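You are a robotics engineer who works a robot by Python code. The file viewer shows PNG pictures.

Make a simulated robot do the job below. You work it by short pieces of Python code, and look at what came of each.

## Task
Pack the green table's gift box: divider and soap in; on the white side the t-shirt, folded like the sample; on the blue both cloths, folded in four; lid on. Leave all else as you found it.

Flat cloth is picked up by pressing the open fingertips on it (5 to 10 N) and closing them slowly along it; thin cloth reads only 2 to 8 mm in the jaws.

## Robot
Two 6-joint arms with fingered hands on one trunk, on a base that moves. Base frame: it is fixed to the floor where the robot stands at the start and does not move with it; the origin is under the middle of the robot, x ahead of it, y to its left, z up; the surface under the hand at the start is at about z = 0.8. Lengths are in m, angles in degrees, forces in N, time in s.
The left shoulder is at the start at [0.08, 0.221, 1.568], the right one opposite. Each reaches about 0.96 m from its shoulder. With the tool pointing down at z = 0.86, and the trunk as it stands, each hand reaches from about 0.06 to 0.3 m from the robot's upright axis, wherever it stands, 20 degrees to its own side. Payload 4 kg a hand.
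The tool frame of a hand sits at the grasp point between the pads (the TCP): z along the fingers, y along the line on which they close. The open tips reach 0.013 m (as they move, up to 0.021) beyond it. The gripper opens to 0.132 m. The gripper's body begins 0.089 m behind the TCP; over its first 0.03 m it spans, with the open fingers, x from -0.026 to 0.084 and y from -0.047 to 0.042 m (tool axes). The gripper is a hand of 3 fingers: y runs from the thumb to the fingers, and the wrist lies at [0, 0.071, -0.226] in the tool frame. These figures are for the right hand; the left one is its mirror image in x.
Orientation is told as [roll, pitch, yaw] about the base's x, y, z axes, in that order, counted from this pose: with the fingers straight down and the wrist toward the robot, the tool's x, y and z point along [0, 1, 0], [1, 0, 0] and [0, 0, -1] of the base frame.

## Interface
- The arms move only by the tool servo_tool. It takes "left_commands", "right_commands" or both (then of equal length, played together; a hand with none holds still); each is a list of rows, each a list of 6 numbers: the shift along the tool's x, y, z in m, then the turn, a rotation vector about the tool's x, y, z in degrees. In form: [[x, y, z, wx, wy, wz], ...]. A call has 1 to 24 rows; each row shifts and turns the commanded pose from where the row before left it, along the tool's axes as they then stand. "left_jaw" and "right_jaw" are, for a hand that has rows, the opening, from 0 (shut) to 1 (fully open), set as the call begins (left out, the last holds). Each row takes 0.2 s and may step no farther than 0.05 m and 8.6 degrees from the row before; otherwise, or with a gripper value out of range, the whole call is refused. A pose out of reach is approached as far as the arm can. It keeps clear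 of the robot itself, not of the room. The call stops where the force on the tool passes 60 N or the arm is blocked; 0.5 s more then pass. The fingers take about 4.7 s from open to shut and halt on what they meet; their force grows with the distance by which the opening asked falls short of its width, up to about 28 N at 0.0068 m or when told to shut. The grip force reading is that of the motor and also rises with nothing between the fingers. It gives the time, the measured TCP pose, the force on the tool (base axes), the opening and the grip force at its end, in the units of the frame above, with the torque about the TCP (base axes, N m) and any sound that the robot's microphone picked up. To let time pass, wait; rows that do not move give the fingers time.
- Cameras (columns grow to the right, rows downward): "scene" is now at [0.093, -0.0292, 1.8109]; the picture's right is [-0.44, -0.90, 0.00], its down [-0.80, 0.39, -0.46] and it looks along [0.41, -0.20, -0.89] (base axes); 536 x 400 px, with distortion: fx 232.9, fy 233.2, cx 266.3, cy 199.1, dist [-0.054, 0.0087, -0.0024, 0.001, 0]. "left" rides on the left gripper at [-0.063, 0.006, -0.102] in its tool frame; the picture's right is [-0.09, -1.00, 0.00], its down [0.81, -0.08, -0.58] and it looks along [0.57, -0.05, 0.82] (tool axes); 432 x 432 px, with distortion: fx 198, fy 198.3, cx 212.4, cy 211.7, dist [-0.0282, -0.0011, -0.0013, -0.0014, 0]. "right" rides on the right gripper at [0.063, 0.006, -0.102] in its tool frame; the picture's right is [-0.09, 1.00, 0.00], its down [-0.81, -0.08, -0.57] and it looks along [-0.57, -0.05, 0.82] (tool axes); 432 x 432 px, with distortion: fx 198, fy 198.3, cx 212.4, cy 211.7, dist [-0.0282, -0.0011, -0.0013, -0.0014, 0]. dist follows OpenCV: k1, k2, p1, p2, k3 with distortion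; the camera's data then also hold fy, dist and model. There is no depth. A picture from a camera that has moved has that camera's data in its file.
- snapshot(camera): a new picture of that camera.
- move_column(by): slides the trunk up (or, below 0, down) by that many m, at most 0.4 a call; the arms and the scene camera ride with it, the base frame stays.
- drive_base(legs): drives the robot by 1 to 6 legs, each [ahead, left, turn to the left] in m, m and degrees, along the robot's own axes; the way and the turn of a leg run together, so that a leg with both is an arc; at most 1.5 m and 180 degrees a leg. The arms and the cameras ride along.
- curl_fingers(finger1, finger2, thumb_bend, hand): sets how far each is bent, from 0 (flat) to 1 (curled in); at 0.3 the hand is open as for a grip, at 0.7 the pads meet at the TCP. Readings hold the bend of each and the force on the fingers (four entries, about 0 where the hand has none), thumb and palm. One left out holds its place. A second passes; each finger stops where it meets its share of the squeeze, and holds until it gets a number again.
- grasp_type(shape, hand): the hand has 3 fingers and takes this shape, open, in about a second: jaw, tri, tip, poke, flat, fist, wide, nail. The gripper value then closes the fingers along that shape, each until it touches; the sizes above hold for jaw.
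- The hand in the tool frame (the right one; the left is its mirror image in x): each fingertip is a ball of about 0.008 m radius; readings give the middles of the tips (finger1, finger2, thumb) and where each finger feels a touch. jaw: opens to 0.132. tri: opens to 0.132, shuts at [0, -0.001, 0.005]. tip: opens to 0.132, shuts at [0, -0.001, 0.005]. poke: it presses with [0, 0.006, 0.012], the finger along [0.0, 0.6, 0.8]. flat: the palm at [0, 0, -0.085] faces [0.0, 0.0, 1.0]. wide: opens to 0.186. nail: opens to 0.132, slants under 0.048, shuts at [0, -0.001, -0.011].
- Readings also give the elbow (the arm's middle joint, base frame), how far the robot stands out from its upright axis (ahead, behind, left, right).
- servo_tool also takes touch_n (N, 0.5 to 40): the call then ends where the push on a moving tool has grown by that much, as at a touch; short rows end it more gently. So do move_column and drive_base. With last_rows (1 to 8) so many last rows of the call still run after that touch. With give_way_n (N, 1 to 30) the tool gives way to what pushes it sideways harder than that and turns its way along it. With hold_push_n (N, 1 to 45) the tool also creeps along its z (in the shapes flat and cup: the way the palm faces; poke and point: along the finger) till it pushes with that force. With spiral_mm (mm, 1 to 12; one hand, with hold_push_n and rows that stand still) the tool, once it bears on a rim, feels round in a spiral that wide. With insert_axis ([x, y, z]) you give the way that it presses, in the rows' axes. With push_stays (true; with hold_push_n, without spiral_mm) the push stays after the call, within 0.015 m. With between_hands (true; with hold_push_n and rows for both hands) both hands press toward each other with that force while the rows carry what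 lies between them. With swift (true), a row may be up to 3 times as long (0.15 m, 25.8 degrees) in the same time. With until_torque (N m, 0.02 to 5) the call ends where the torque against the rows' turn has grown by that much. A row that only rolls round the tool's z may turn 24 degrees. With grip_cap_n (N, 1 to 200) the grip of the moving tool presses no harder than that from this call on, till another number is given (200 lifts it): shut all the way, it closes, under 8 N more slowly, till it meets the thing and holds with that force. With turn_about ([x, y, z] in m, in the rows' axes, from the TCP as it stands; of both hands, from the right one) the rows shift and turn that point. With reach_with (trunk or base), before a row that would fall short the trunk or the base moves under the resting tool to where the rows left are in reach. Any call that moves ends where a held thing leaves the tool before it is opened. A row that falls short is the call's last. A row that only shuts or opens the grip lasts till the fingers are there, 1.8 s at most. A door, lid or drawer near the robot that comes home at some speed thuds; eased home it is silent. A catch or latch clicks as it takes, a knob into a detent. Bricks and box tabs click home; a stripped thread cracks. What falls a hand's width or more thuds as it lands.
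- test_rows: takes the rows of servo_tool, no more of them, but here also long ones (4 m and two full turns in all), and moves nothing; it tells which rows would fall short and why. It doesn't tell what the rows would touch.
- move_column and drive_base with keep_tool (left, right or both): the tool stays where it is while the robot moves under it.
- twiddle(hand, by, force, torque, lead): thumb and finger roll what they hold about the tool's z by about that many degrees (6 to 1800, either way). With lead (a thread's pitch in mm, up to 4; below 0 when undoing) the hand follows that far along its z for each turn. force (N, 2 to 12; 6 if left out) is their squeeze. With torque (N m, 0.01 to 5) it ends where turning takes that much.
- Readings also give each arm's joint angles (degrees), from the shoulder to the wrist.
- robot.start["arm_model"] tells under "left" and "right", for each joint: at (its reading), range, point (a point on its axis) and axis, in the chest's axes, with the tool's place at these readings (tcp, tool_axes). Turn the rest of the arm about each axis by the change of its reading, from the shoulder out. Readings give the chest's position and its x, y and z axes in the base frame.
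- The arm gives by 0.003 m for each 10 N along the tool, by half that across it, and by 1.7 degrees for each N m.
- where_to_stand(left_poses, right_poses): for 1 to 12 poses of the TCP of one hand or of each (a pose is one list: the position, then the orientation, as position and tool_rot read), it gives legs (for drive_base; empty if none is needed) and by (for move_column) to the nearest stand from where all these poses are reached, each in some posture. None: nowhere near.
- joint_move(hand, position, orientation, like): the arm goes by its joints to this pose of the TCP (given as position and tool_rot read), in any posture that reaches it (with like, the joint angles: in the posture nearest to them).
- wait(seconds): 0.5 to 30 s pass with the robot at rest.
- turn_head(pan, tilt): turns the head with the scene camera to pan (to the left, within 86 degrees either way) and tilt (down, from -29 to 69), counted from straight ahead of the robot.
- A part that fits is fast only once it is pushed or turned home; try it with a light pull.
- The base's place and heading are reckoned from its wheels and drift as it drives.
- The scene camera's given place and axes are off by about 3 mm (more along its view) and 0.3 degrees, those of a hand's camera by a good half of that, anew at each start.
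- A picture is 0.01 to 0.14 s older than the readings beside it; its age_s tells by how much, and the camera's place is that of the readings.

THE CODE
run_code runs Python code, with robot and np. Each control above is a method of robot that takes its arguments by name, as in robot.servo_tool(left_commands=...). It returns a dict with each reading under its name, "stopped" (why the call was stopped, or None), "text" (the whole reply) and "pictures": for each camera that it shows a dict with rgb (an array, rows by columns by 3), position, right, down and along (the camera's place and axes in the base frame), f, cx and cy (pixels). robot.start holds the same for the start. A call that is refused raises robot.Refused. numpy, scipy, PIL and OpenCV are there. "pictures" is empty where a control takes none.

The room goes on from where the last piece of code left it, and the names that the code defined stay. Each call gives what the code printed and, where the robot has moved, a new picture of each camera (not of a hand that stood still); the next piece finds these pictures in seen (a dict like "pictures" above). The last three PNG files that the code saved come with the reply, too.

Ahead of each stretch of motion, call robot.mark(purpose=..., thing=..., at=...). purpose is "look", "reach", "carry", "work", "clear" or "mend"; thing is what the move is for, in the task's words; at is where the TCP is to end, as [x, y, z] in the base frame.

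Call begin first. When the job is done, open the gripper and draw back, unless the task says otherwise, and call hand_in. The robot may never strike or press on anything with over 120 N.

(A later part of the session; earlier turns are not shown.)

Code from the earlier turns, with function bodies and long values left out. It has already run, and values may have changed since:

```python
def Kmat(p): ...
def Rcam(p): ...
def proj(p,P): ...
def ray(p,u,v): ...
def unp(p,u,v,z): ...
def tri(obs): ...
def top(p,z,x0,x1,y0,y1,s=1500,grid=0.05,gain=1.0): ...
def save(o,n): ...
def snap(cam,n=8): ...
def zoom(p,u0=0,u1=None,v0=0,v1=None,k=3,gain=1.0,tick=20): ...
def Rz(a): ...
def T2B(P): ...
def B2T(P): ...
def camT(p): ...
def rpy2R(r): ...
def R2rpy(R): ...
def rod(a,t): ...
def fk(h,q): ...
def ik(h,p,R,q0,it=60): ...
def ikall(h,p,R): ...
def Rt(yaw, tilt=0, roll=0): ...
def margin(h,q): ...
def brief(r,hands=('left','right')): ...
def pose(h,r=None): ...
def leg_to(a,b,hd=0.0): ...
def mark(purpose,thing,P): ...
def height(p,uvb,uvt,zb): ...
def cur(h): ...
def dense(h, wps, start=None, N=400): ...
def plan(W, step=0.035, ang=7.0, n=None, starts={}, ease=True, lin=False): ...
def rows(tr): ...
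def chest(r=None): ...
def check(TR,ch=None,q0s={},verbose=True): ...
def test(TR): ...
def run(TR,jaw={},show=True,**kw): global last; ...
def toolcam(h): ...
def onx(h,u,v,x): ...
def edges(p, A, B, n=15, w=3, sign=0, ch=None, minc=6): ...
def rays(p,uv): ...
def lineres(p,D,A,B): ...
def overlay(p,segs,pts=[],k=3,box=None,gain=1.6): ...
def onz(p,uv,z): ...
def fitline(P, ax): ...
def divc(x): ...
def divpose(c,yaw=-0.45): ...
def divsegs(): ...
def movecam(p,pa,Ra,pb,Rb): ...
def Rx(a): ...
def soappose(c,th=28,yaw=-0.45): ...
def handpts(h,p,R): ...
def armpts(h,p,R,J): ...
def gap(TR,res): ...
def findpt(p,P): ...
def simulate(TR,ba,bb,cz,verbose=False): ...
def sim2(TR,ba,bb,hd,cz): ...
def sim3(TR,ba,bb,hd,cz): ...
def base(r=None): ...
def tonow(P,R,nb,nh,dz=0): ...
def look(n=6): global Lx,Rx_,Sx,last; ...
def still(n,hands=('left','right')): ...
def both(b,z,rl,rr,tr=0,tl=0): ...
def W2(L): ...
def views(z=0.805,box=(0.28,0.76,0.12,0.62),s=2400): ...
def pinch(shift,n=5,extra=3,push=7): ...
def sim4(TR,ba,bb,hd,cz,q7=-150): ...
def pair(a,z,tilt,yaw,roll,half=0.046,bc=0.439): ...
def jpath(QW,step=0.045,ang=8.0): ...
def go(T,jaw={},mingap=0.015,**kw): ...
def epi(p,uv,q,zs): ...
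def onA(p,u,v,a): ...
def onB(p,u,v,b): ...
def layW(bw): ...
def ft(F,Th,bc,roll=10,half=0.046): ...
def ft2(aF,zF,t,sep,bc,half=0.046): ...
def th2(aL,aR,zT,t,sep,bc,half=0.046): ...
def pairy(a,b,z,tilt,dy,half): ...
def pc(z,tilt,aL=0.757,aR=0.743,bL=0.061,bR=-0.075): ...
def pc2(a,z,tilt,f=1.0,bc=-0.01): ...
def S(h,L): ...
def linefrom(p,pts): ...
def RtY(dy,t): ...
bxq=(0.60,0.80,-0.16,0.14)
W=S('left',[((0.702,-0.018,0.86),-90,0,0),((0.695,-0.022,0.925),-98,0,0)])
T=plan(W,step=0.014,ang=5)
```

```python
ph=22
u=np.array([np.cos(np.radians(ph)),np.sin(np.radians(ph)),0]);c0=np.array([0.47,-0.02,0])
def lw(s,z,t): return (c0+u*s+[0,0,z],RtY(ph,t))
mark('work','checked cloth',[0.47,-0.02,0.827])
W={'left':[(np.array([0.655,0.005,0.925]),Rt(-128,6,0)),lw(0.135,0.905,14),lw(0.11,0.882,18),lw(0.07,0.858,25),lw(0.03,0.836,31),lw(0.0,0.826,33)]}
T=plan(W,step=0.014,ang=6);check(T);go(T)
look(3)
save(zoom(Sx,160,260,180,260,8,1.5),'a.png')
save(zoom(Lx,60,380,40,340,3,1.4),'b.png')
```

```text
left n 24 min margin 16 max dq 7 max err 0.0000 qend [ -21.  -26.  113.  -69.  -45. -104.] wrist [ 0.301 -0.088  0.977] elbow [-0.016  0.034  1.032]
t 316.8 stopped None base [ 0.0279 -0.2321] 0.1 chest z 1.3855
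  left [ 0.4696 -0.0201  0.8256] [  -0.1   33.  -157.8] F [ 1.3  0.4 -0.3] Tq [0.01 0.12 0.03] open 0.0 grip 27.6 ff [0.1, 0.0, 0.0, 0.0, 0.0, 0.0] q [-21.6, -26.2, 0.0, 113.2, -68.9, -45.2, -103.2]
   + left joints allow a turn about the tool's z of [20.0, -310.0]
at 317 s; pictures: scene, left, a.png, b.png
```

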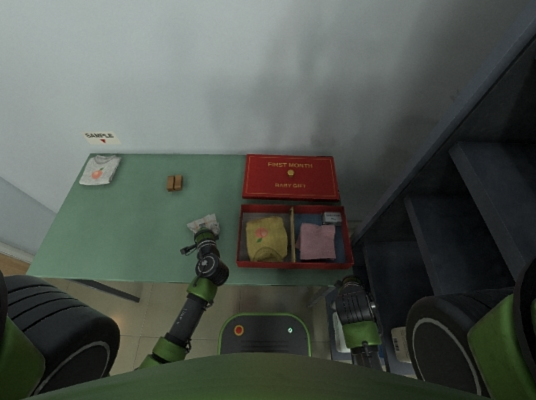

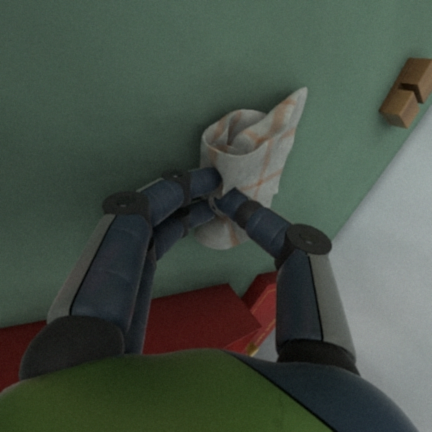

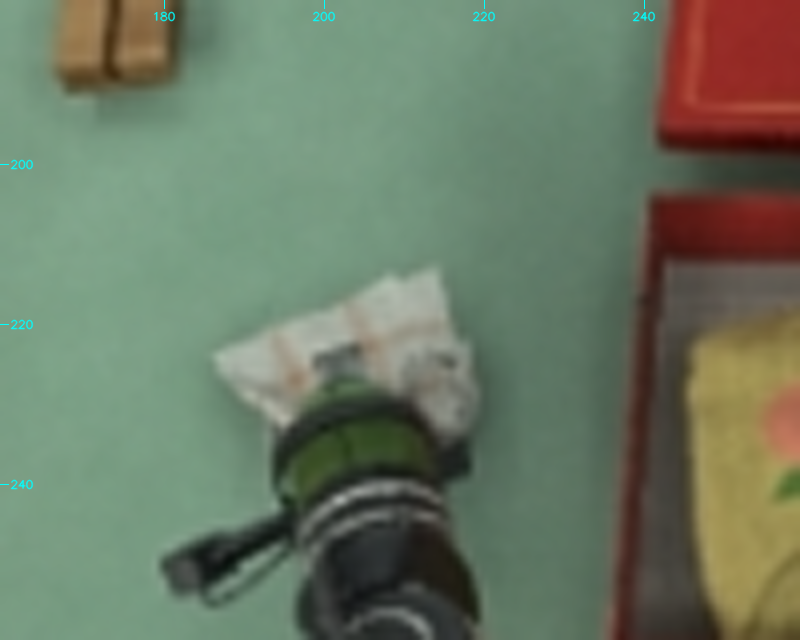

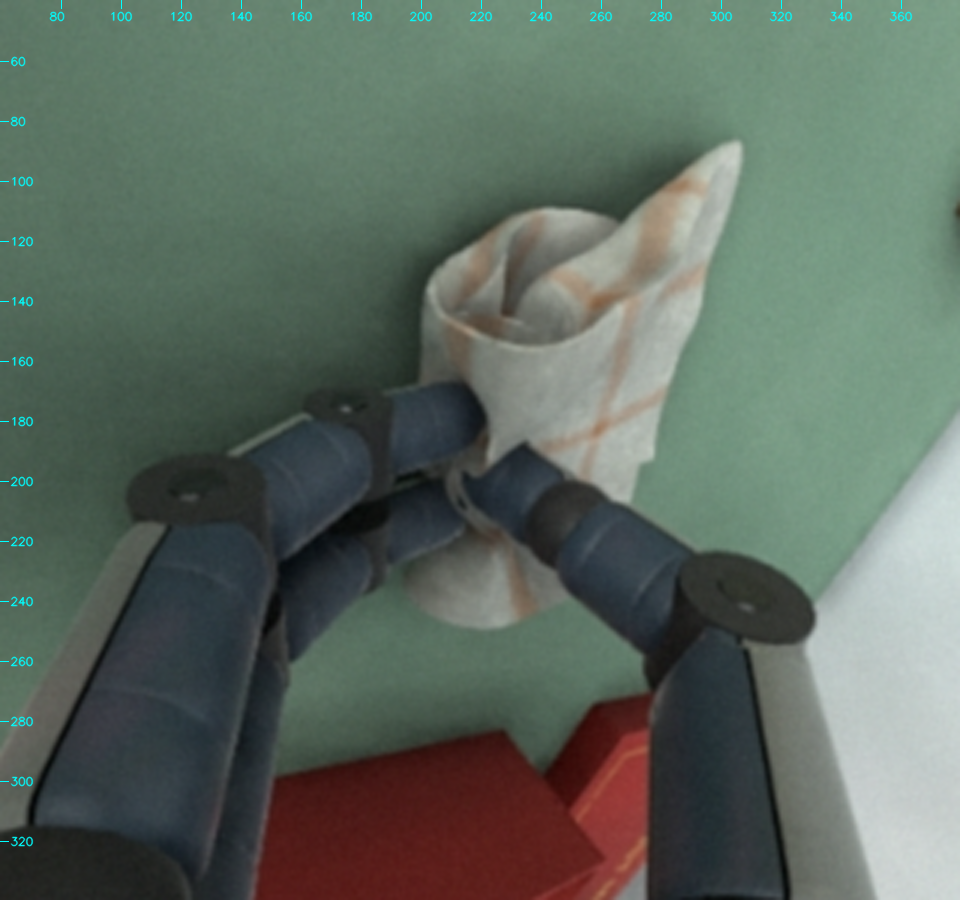

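```python
mark('clear','checked cloth',[0.45,-0.03,0.89])
go(plan({'left':[lw(-0.002,0.828,28)]},n=3,ease=False),jaw={'left':0.23},show=False)
W={'left':[lw(-0.015,0.8245,19),lw(-0.034,0.8235,16),lw(-0.05,0.828,15),lw(-0.045,0.86,12),lw(-0.01,0.885,10)]}
T=plan(W,step=0.012,ang=5);check(T);go(T)
look(4)
bxq=(0.40,0.60,-0.10,0.12)
save(top(Sx,0.806,*bxq,s=3600,grid=0.02,gain=1.4),'a.png');save(top(Lx,0.806,*bxq,s=3600,grid=0.02,gain=1.3),'b.png')
save(zoom(Lx,100,380,60,300,3,1.4),'c.png')
```

```text
left n 13 min margin 20 max dq 7 max err 0.0000 qend [ -12.  -17.  127.  -27.  -67. -146.] wrist [ 0.36  -0.064  1.095] elbow [0.032 0.003 1.016]
t 320.9 stopped None base [ 0.0279 -0.2321] 0.1 chest z 1.3855
  left [ 0.4603 -0.0237  0.8844] [   0.1   10.  -157.9] F [ 0.7  0.1 -1.2] Tq [0.   0.04 0.  ] open 0.03 grip 0.0 ff [0.1, 0.0, 0.0, 0.0, 0.0, 0.0] q [-11.6, -17.9, 0.0, 127.2, -27.4, -67.0, -145.4]
   + left joints allow a turn about the tool's z of [20.0, -70.0]
at 321 s; pictures: scene, left, a.png, b.png, c.png
```

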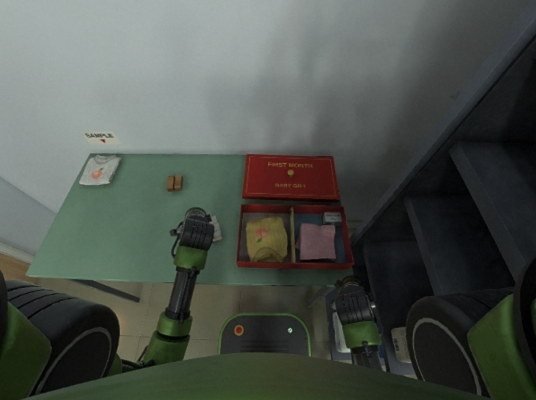

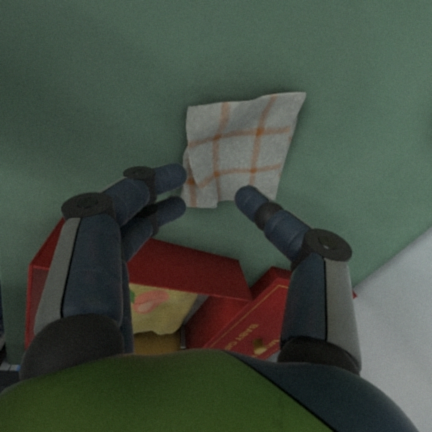

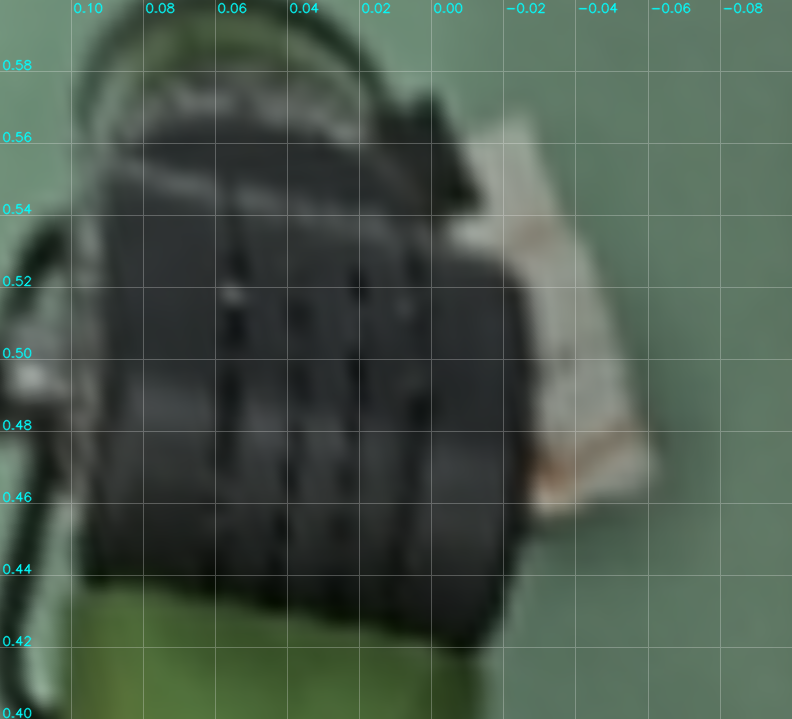

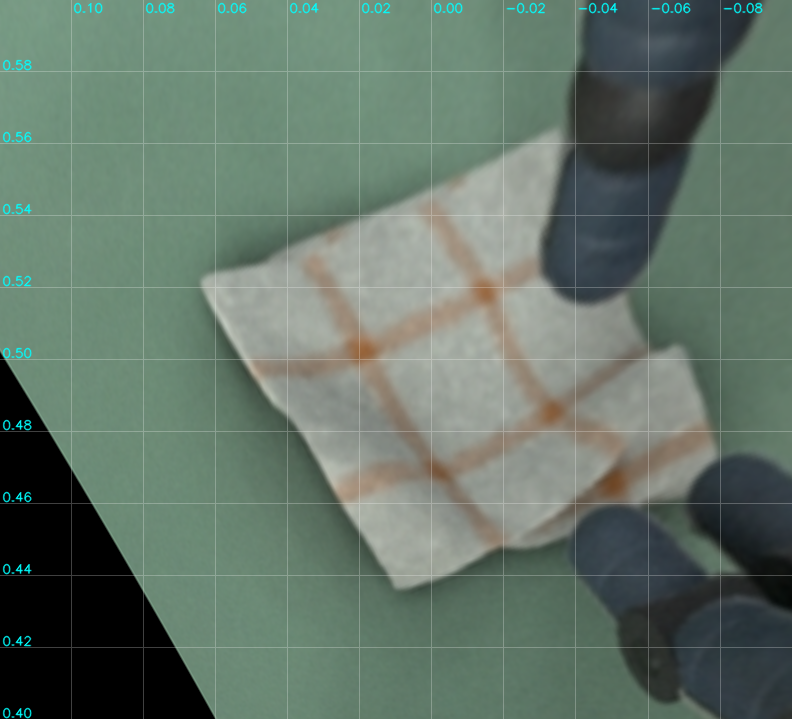

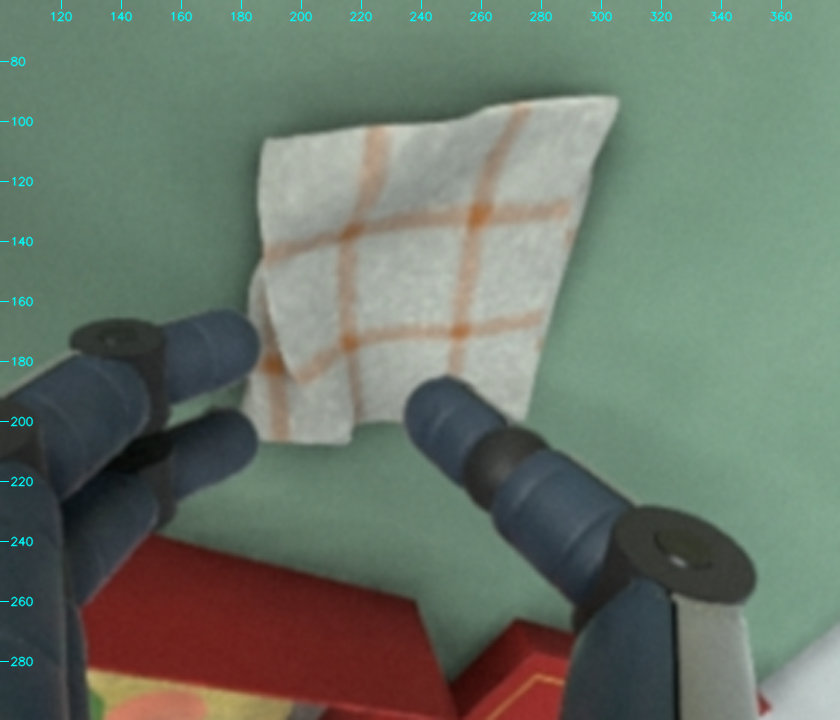

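```python
mark('reach','checked cloth',[0.469,-0.027,0.816])
go(plan({'left':[(np.array([0.469,-0.027,0.8175]),RtY(25,0))]},step=0.014,ang=4),jaw={'left':0.30})
run(still(3,('left',)),hold_push_n=6)
look(2);save(zoom(Lx,60,380,40,340,3,1.4),'a.png')
run(still(8,('left',)),jaw={'left':0},hold_push_n=6,grip_cap_n=8)
look(3);save(zoom(Lx,60,380,40,340,3,1.4),'b.png')
```

```text
t 322.6 stopped None base [ 0.0279 -0.2321] 0.1 chest z 1.3855
  left [ 0.4691 -0.0261  0.8182] [  -0.4    0.2 -155. ] F [0.8 0.4 0. ] Tq [-0.05  0.12  0.02] open 0.0382 grip 0.1 ff [0.1, 0.1, 0.0, 0.0, 0.0, 0.0] q [-8.6, -12.3, 0.0, 114.0, -22.9, -68.4, -144.5]
   + left joints allow a turn about the tool's z of [20.0, -70.0]
t 323.4 stopped None base [ 0.0279 -0.2321] 0.1 chest z 1.3857
  left [ 0.4699 -0.0261  0.8155] [  -0.4    0.6 -155. ] F [0.4 0.6 6.1] Tq [ 0.1  -0.05  0.04] open 0.0386 grip 0.0 ff [0.5, 0.1, 0.0, 0.0, 0.0, 0.1] q [-8.7, -12.4, 0.0, 113.5, -23.2, -67.5, -144.1]
   + left_mean force [0.75, 0.36, 2.05]
   + left_touch [[-0.0071, 0.0271, 0.015], None, None]
   + right_mean force [0.43, -0.85, -0.44]
   + left joints allow a turn about the tool's z of [20.0, -70.0]
t 327.2 stopped None base [ 0.0279 -0.2321] 0.1 chest z 1.3855
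  left [ 0.4699 -0.0268  0.8153] [  -0.3    0.6 -155.1] F [ 0.6 -0.6  6.2] Tq [ 0.04 -0.    0.02] open 0.0012 grip 7.7 ff [0.0, 0.1, 0.0, 0.0, 0.0, 0.0] q [-8.7, -12.3, 0.0, 113.5, -23.2, -67.5, -144.1]
   + left_mean force [0.74, -0.38, 5.49]
   + right_mean force [0.34, -0.85, -0.4]
   + left joints allow a turn about the tool's z of [20.0, -70.0]
at 327 s; pictures: scene, left, a.png, b.png
```

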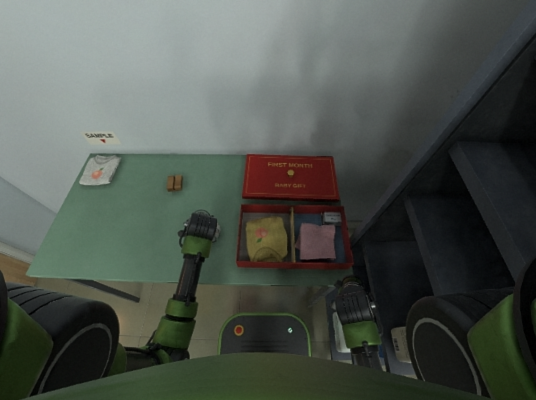

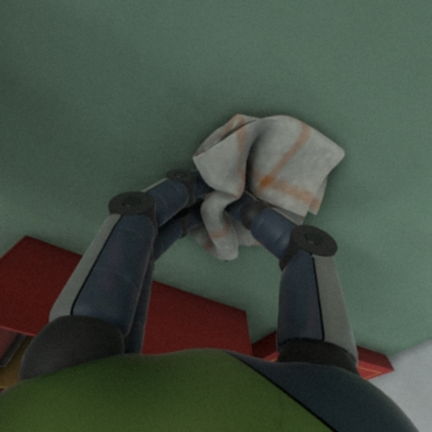

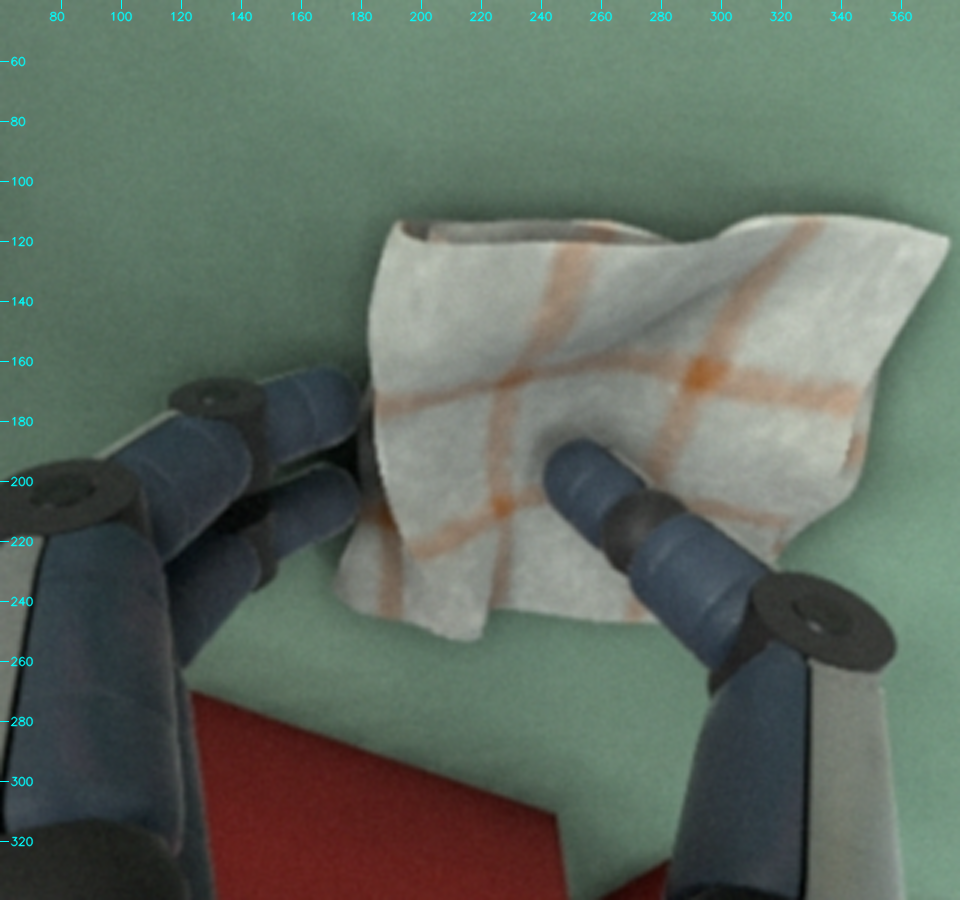

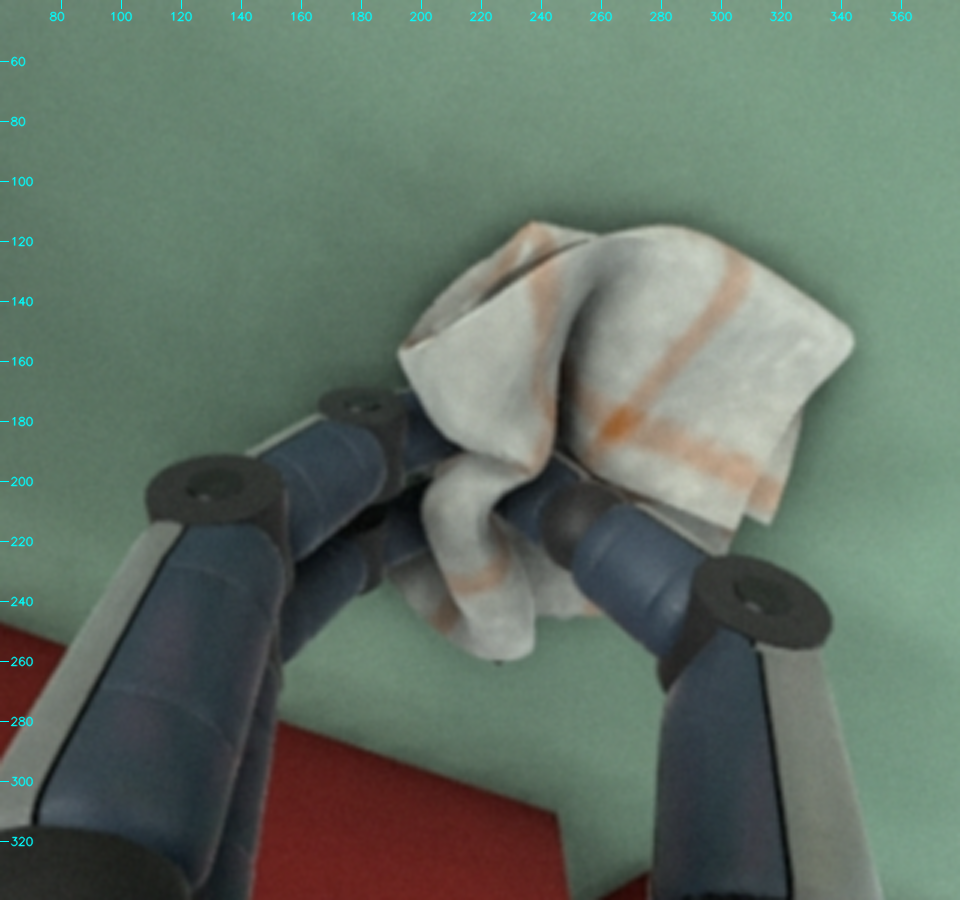

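```python
mark('carry','checked cloth',[0.45,-0.43,0.85])
W={'left':[(np.array([0.475,-0.028,0.86]),RtY(24,0)),(np.array([0.485,-0.06,0.935]),RtY(18,0)),(np.array([0.49,-0.20,0.965]),RtY(6,0)),(np.array([0.485,-0.35,0.958]),RtY(0,0)),(np.array([0.48,-0.425,0.94]),RtY(0,0))]}
T=plan(W,step=0.022,ang=6);check(T);go(T)
look(3)
save(zoom(Sx,260,380,170,280,7,1.5),'a.png')
save(zoom(Lx,60,380,40,340,3,1.4),'b.png')
```

```text
left n 25 min margin 17 max dq 4 max err 0.0000 qend [ -53.   24.   91.  -31.  -88. -133.] wrist [ 0.409 -0.425  1.166] elbow [ 0.215 -0.162  1.059]
t 334.3 stopped None base [ 0.0279 -0.2321] 0.1 chest z 1.3855
  left [ 0.4812 -0.4242  0.9384] [   0.2   -0.6 -179.8] F [ 0.5  1.  -0.3] Tq [-0.15  0.06 -0.04] open 0.0008 grip 8.1 ff [0.0, 0.1, 0.0, 0.0, 0.0, 0.0] q [-53.5, 23.4, 0.0, 91.4, -30.7, -88.8, -132.9]
   + left joints allow a turn about the tool's z of [40.0, -50.0]
at 334 s; pictures: scene, left, a.png, b.png
```

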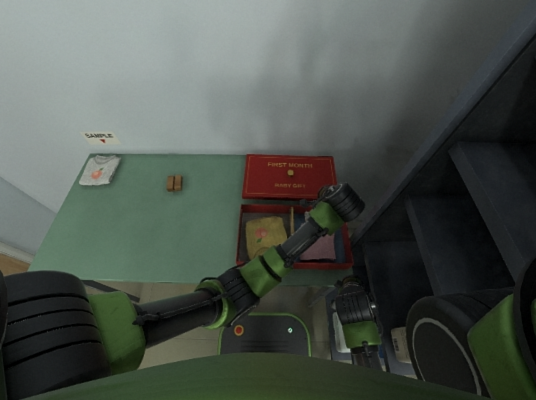

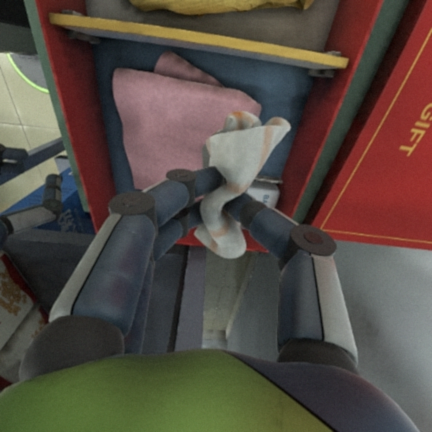

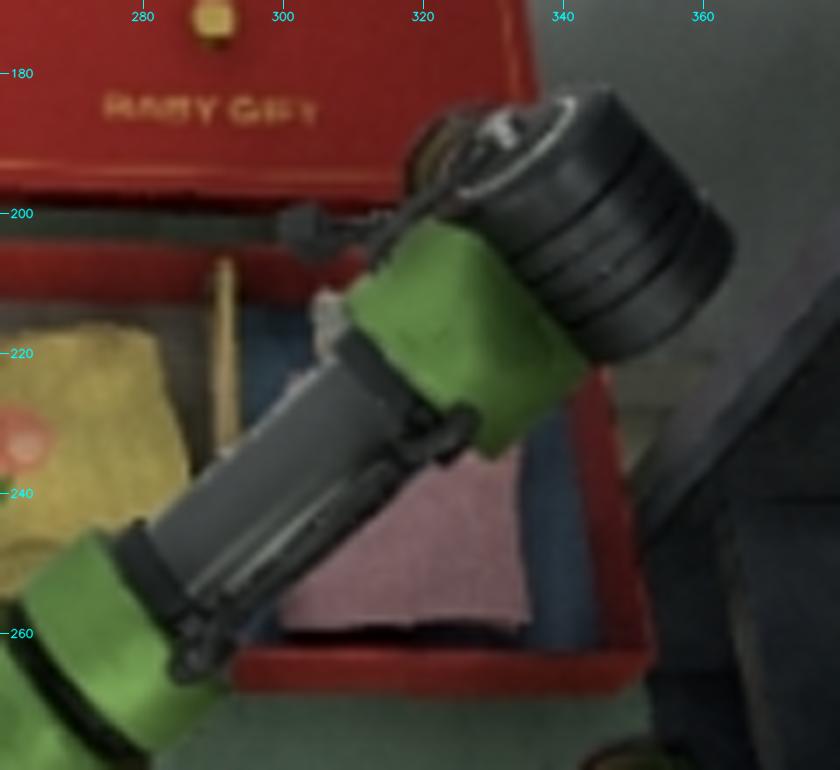

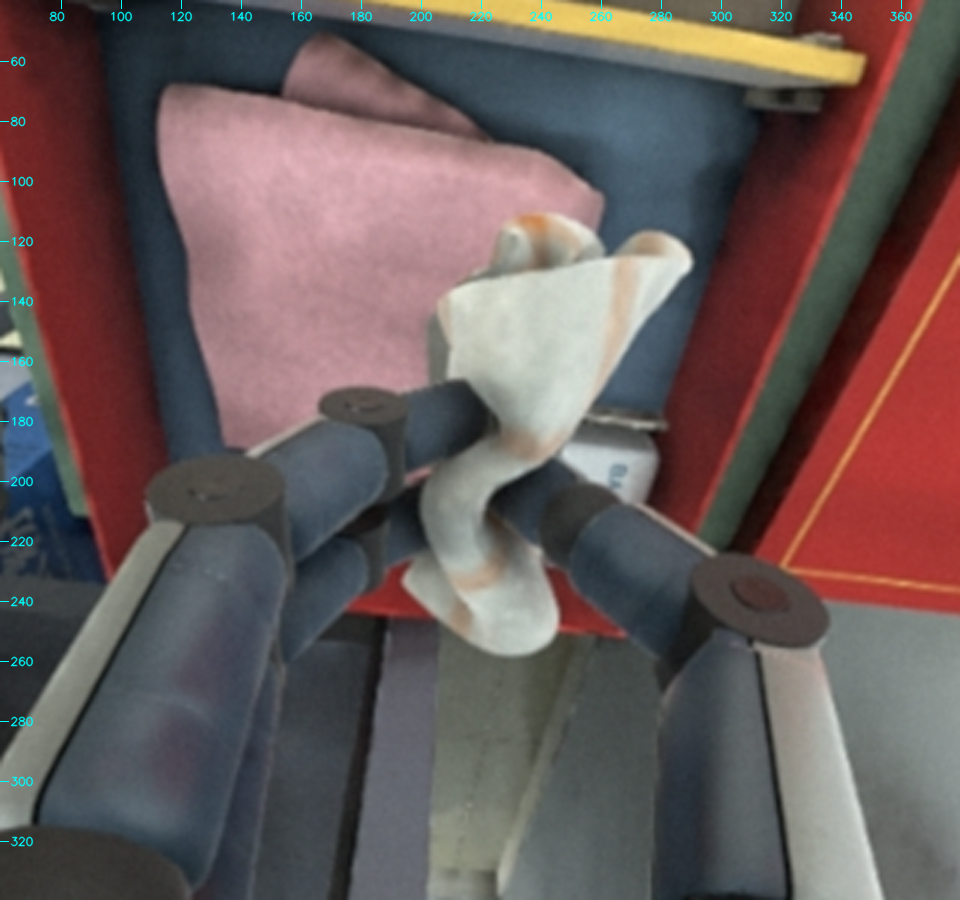

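```python
bq=-0.430
W={'left':[(np.array([0.472,bq,0.892]),RtY(0,2)),(np.array([0.455,bq,0.862]),RtY(0,6)),(np.array([0.437,bq,0.839]),RtY(0,9))]}
T=plan(W,step=0.011,ang=4);check(T)
def gapR(T):
    TT=dict(T);TT['right']=[cur('right')]*len(T['left']);return gap(TT,check(TT,verbose=False))
print(gapR(T).min())
W2_={'left':W['left']+[(np.array([0.425,bq,0.838]),RtY(0,4)),(np.array([0.412,bq,0.842]),RtY(0,-2)),(np.array([0.42,bq,0.89]),RtY(0,-2))]}
print(gapR(plan(W2_,step=0.011)))
assert gapR(T).min()>0.012
go(T)
look(3)
save(zoom(Sx,260,380,170,280,7,1.5),'a.png')
save(zoom(Lx,0,432,0,380,2,1.4),'b.png')
```

```text
left n 12 min margin 27 max dq 2 max err 0.0000 qend [ -61.   15.   85.  -43.  -76. -117.] wrist [ 0.332 -0.43   1.051] elbow [ 0.167 -0.128  1.033]
0.02
[0.106 0.104 0.098 0.092 0.086 0.08  0.074 0.066 0.057 0.047 0.035 0.024 0.025 0.031 0.04  0.042 0.045 0.049 0.054 0.057]
t 337.3 stopped None base [ 0.0279 -0.2321] 0.1 chest z 1.3855
  left [ 0.4364 -0.4299  0.8397] [  -0.2    8.8 -179.9] F [0.9 0.9 0.9] Tq [-0.08  0.11 -0.05] open 0.0008 grip 8.3 ff [0.0, 0.0, 0.0, 0.2, 0.1, 0.0] q [-61.9, 14.3, 0.0, 85.4, -43.2, -76.4, -116.6]
   + left joints allow a turn about the tool's z of [40.0, -70.0]
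at 337 s; pictures: scene, left, a.png, b.png
```

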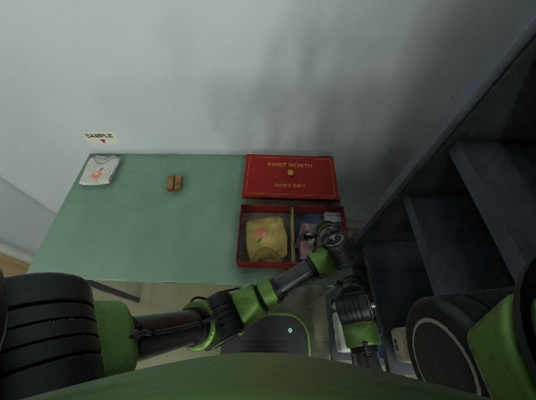

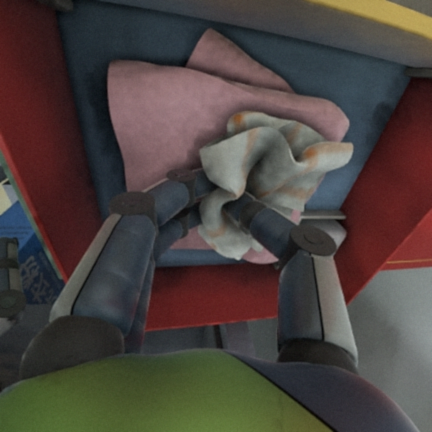

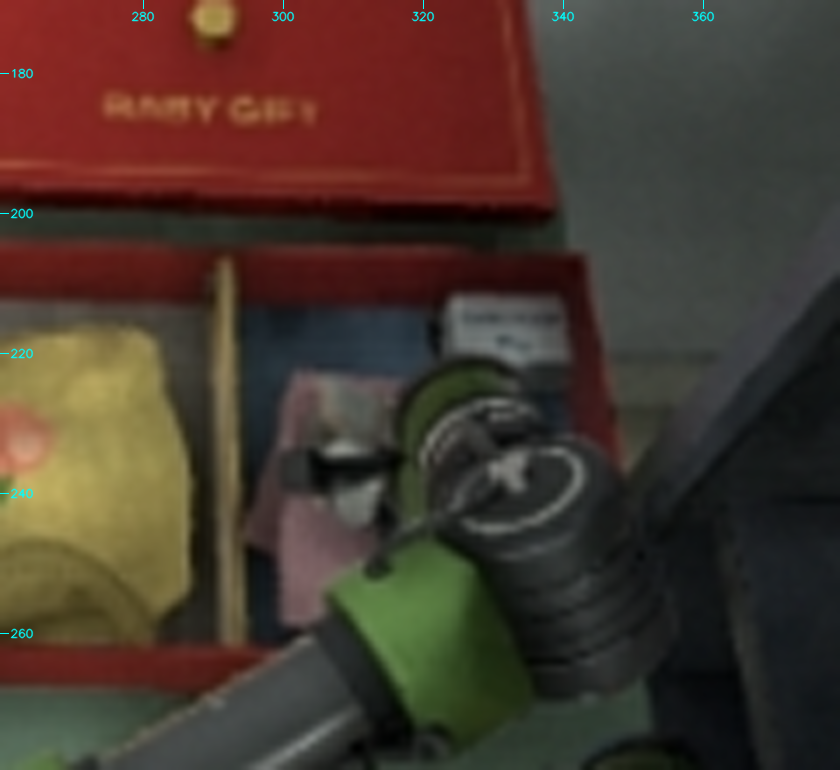

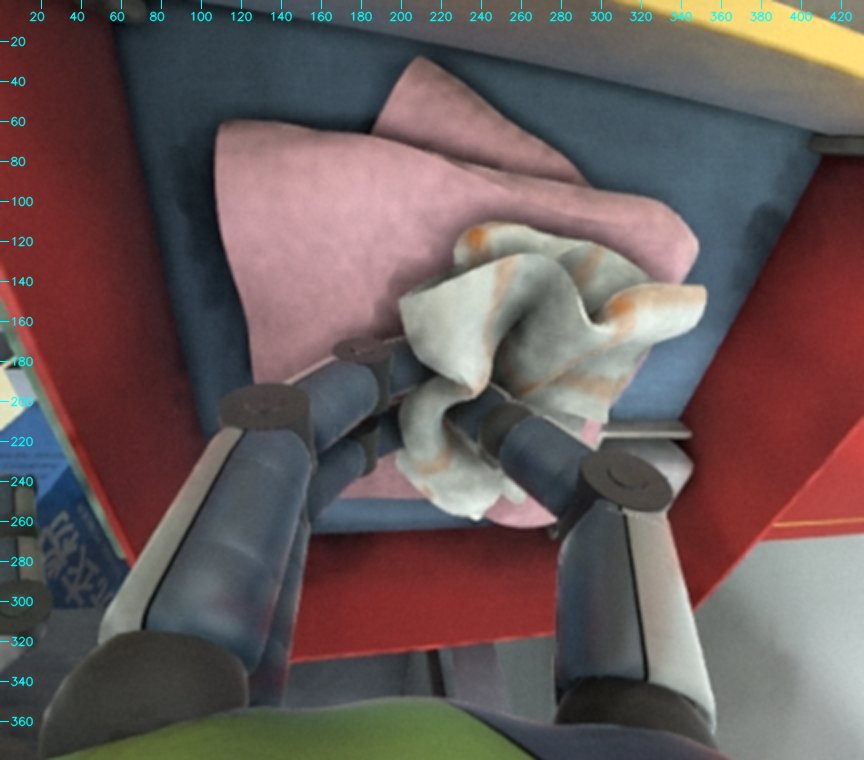

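```python
mark('clear','checked cloth',[0.44,bq,0.91])
go(plan({'left':[(np.array([0.429,bq,0.839]),RtY(0,5))]},n=2,ease=False),show=False)
go(plan({'left':[(np.array([0.427,bq,0.841]),RtY(0,1))]},n=4,ease=False),jaw={'left':0.25},grip_cap_n=200,show=False)
look(2);save(zoom(Lx,0,432,0,380,2,1.4),'a.png')
T=plan({'left':[(np.array([0.419,bq,0.846]),RtY(0,-3)),(np.array([0.410,bq,0.862]),RtY(0,-4)),(np.array([0.412,bq,0.885]),RtY(0,-4)),(np.array([0.44,bq,0.915]),RtY(0,-2))]},step=0.012)
print(gapR(T).min());assert gapR(T).min()>0.012
go(T)
look(3)
save(zoom(Lx,0,432,0,380,2,1.4),'b.png')
save(top(Lx,0.83,0.33,0.62,-0.58,-0.30,s=3000,grid=0.02,gain=1.4),'c.png')
```

```text
0.042
t 341.8 stopped None base [ 0.0279 -0.2321] 0.1 chest z 1.3855
  left [ 0.4408 -0.4298  0.9148] [  -0.1   -2.3 -179.7] F [ 0.4  0.5 -0.4] Tq [-0.08  0.02 -0.03] open 0.0335 grip 0.2 ff [0.0, 0.1, 0.1, 0.1, 0.0, 0.0] q [-57.0, 20.4, 0.0, 92.3, -31.0, -90.0, -129.0]
   + left joints allow a turn about the tool's z of [40.0, -40.0]
at 342 s; pictures: scene, left, a.png, b.png, c.png
```

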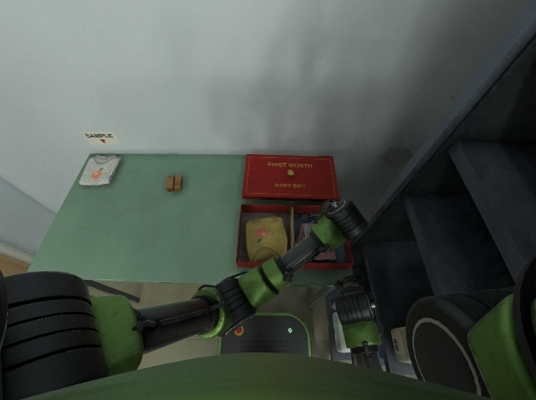

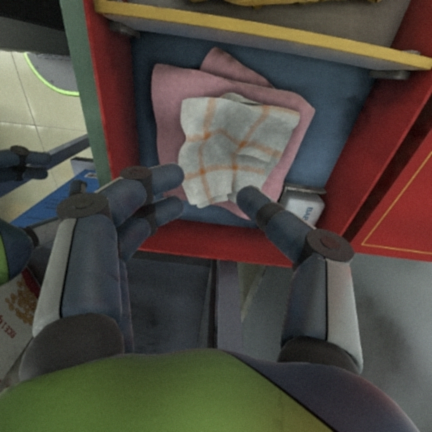

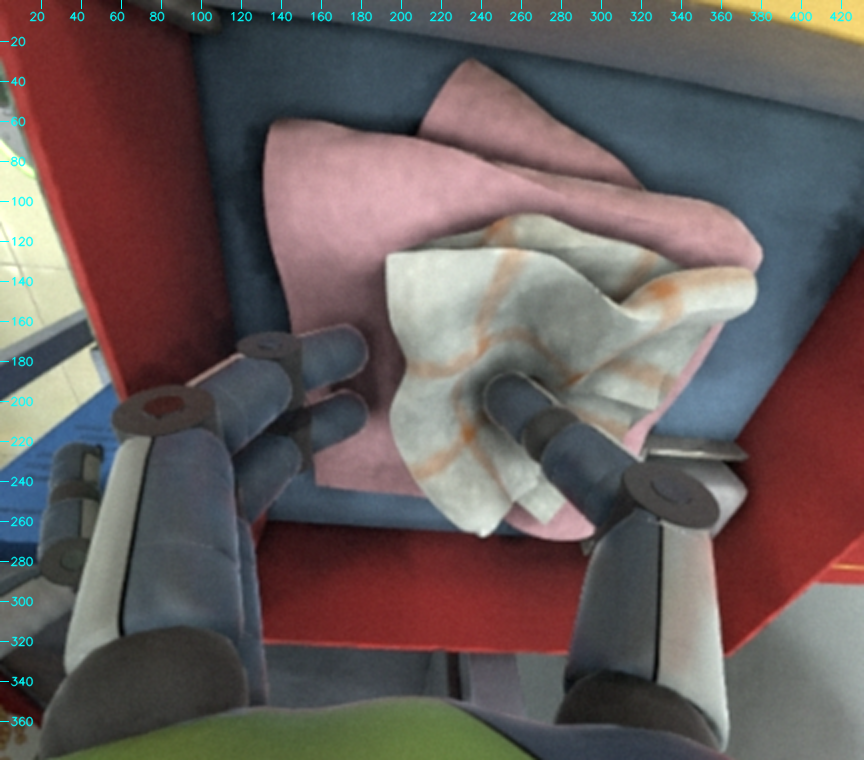

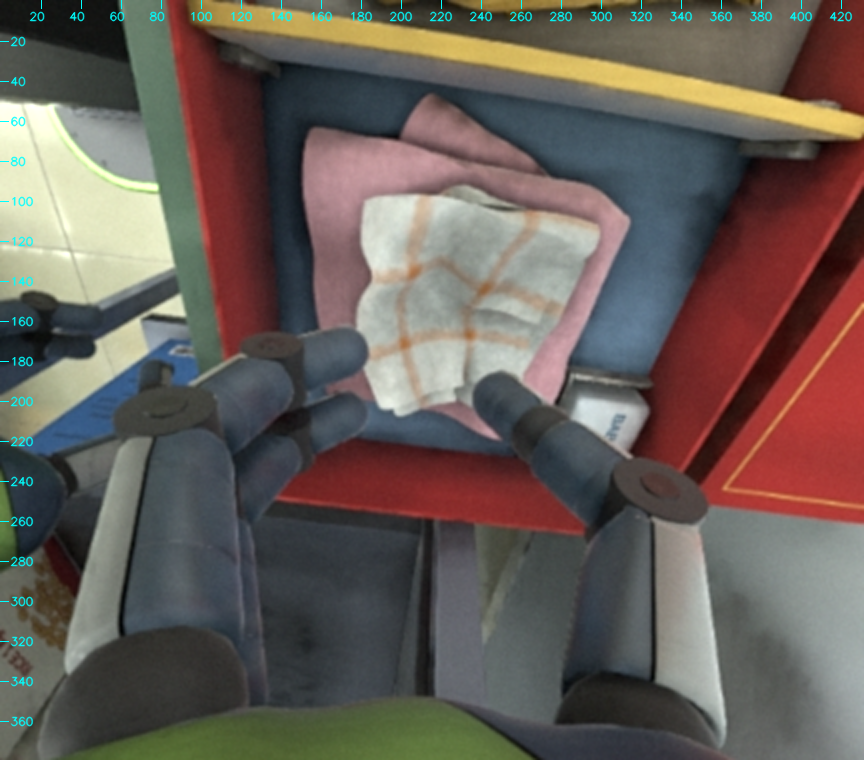

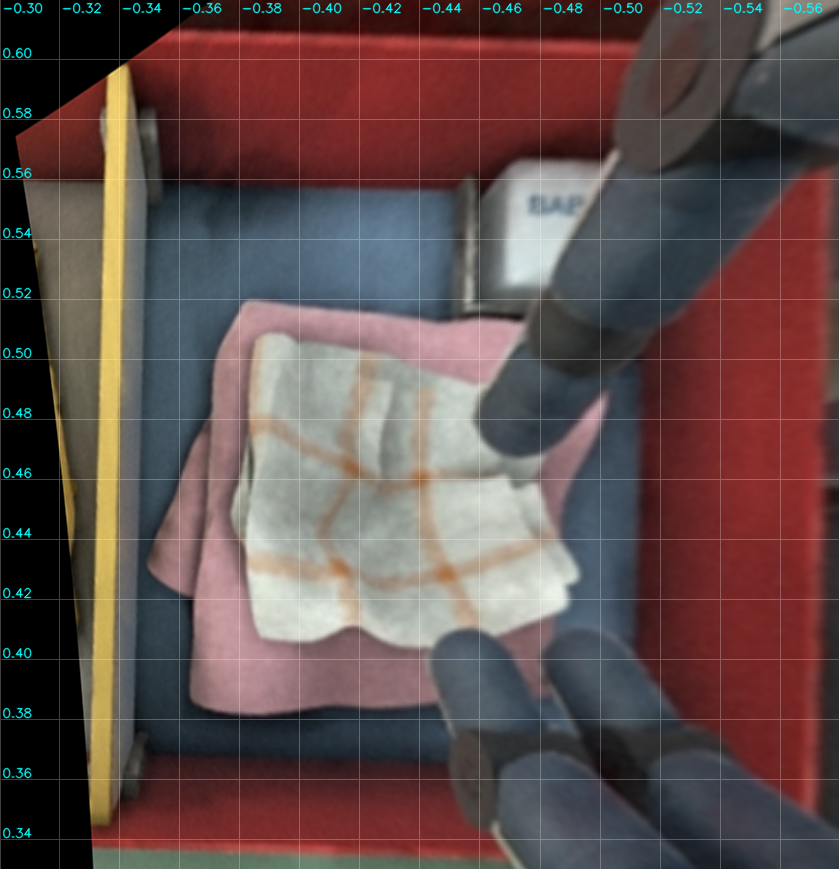

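```python
LA=Lx
mark('clear','checked cloth',[0.45,-0.34,0.93])
go(plan({'left':[(np.array([0.452,-0.345,0.935]),RtY(4,-2))]},step=0.025))
look(4)
save(zoom(LA,140,320,50,240,5,1.4),'a.png')
save(zoom(Lx,120,340,120,330,4,1.4),'b.png')
save(zoom(Sx,260,380,170,280,7,1.5),'c.png')
```

```text
t 343.3 stopped None base [ 0.0279 -0.2321] 0.1 chest z 1.3855
  left [ 0.4516 -0.3447  0.9356] [   0.5   -1.8 -176.1] F [-0.1  0.4 -0.3] Tq [-0.04 -0.04 -0.03] open 0.0335 grip 0.0 ff [0.0, 0.1, 0.1, 0.0, 0.1, 0.1] q [-50.1, 12.6, 0.0, 107.0, -29.8, -93.8, -134.8]
   + left joints allow a turn about the tool's z of [40.0, -40.0]
at 343 s; pictures: scene, left, a.png, b.png, c.png
```

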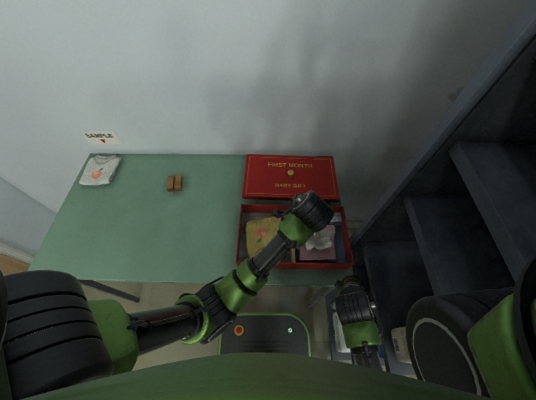

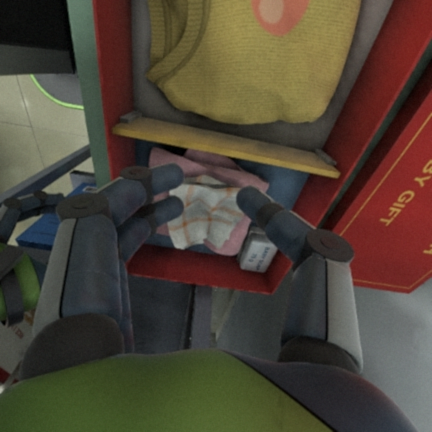

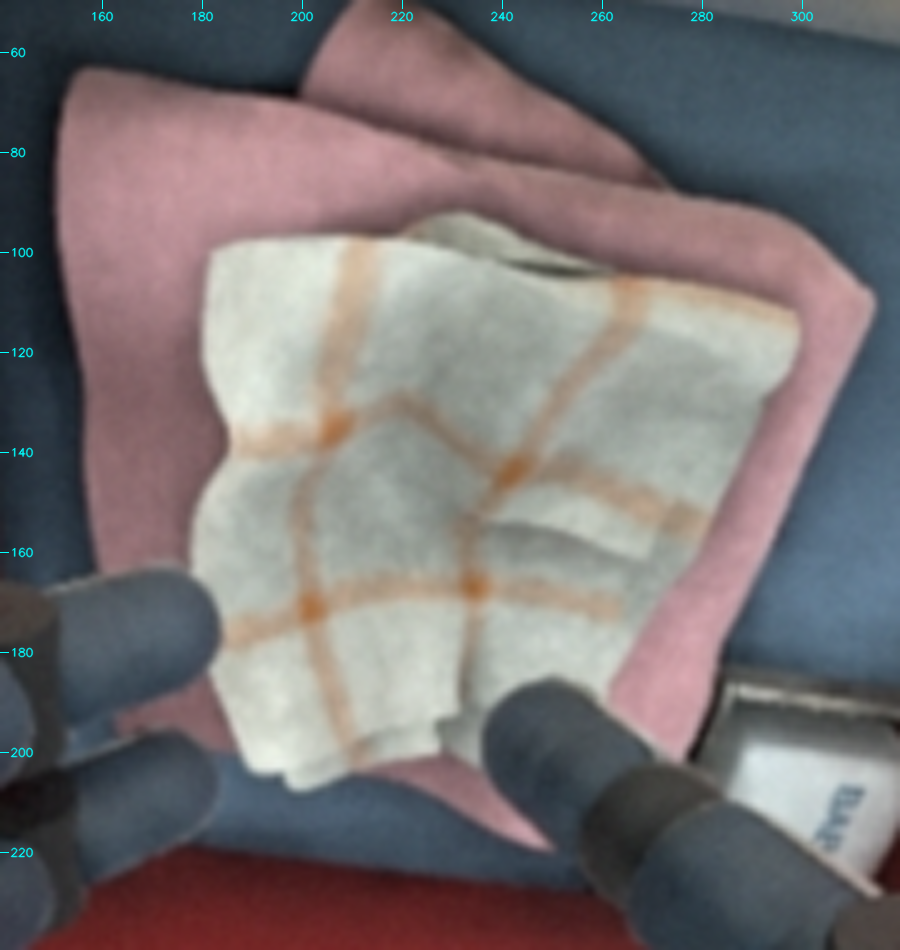

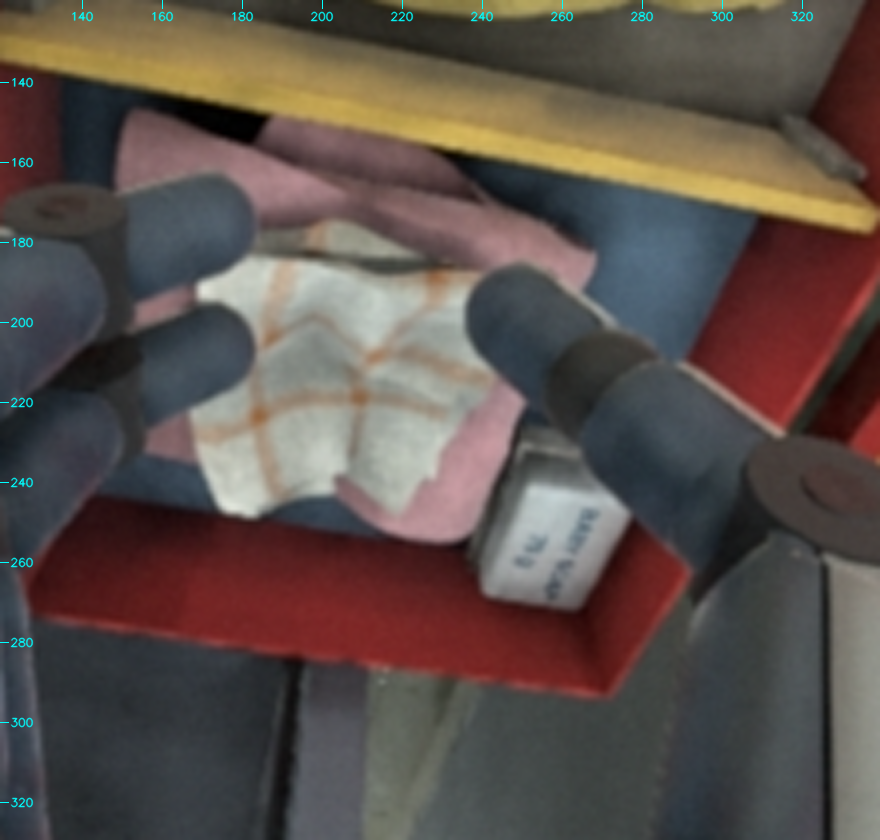

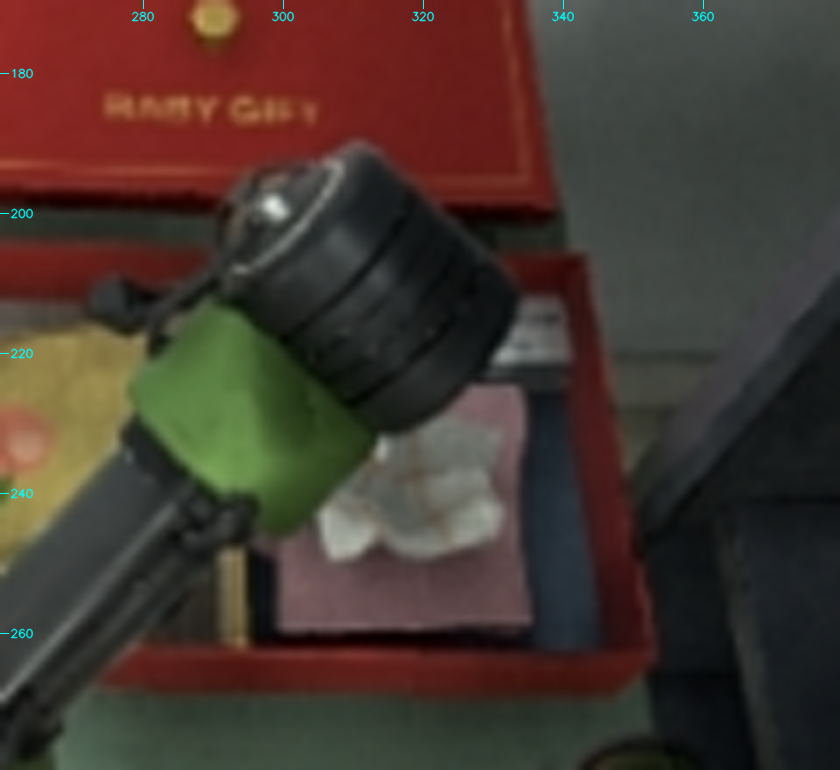

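```python
for nm,a_,b_ in [('x near-left',(206.5,135.5),(186.5,203.5)),('x far-left',(242,144.5),(213,208.5)),('x near-right',(202,171.5),(184.5,223)),('x far-right',(234.5,167),(209.5,219)),
 ('stripe top L1',(212,97.5),(191,184.5)),('stripe top L2',(266,106),(229,188)),('corner NL',(182,101),(168.5,191)),('corner NR',(190,204),(175,247)),('stripe R',(211,200),(188,244)),('pink NL',(156,63),(152.5,147)),('pink FL',(314,110),(268,184)),('dent',(220,130),(200,199))]:
    X,e=tri([(LA,*a_),(Lx,*b_)]);print(nm,X.round(3),e)
```

```text
x near-left [ 0.43  -0.409  0.848] [np.float64(0.0011), np.float64(0.0011)]
x far-left [ 0.461 -0.414  0.842] [np.float64(0.0009), np.float64(0.0009)]
x near-right [ 0.429 -0.445  0.84 ] [np.float64(0.0004), np.float64(0.0004)]
x far-right [ 0.46  -0.441  0.829] [np.float64(0.0004), np.float64(0.0004)]
stripe top L1 [ 0.433 -0.381  0.854] [np.float64(0.0006), np.float64(0.0006)]
stripe top L2 [ 0.474 -0.382  0.845] [np.float64(0.0009), np.float64(0.0009)]
corner NL [ 0.413 -0.383  0.869] [np.float64(0.001), np.float64(0.001)]
corner NR [ 0.421 -0.471  0.858] [np.float64(0.0), np.float64(0.0)]
stripe R [ 0.439 -0.465  0.856] [np.float64(0.0019), np.float64(0.0019)]
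pink NL [ 0.381 -0.363  0.811] [np.float64(0.0007), np.float64(0.0007)]
pink FL [ 0.524 -0.383  0.816] [np.float64(0.0006), np.float64(0.0006)]
dent [ 0.443 -0.405  0.839] [np.float64(0.0008), np.float64(0.0008)]
at 343 s; pictures: none, as the robot has not moved
```

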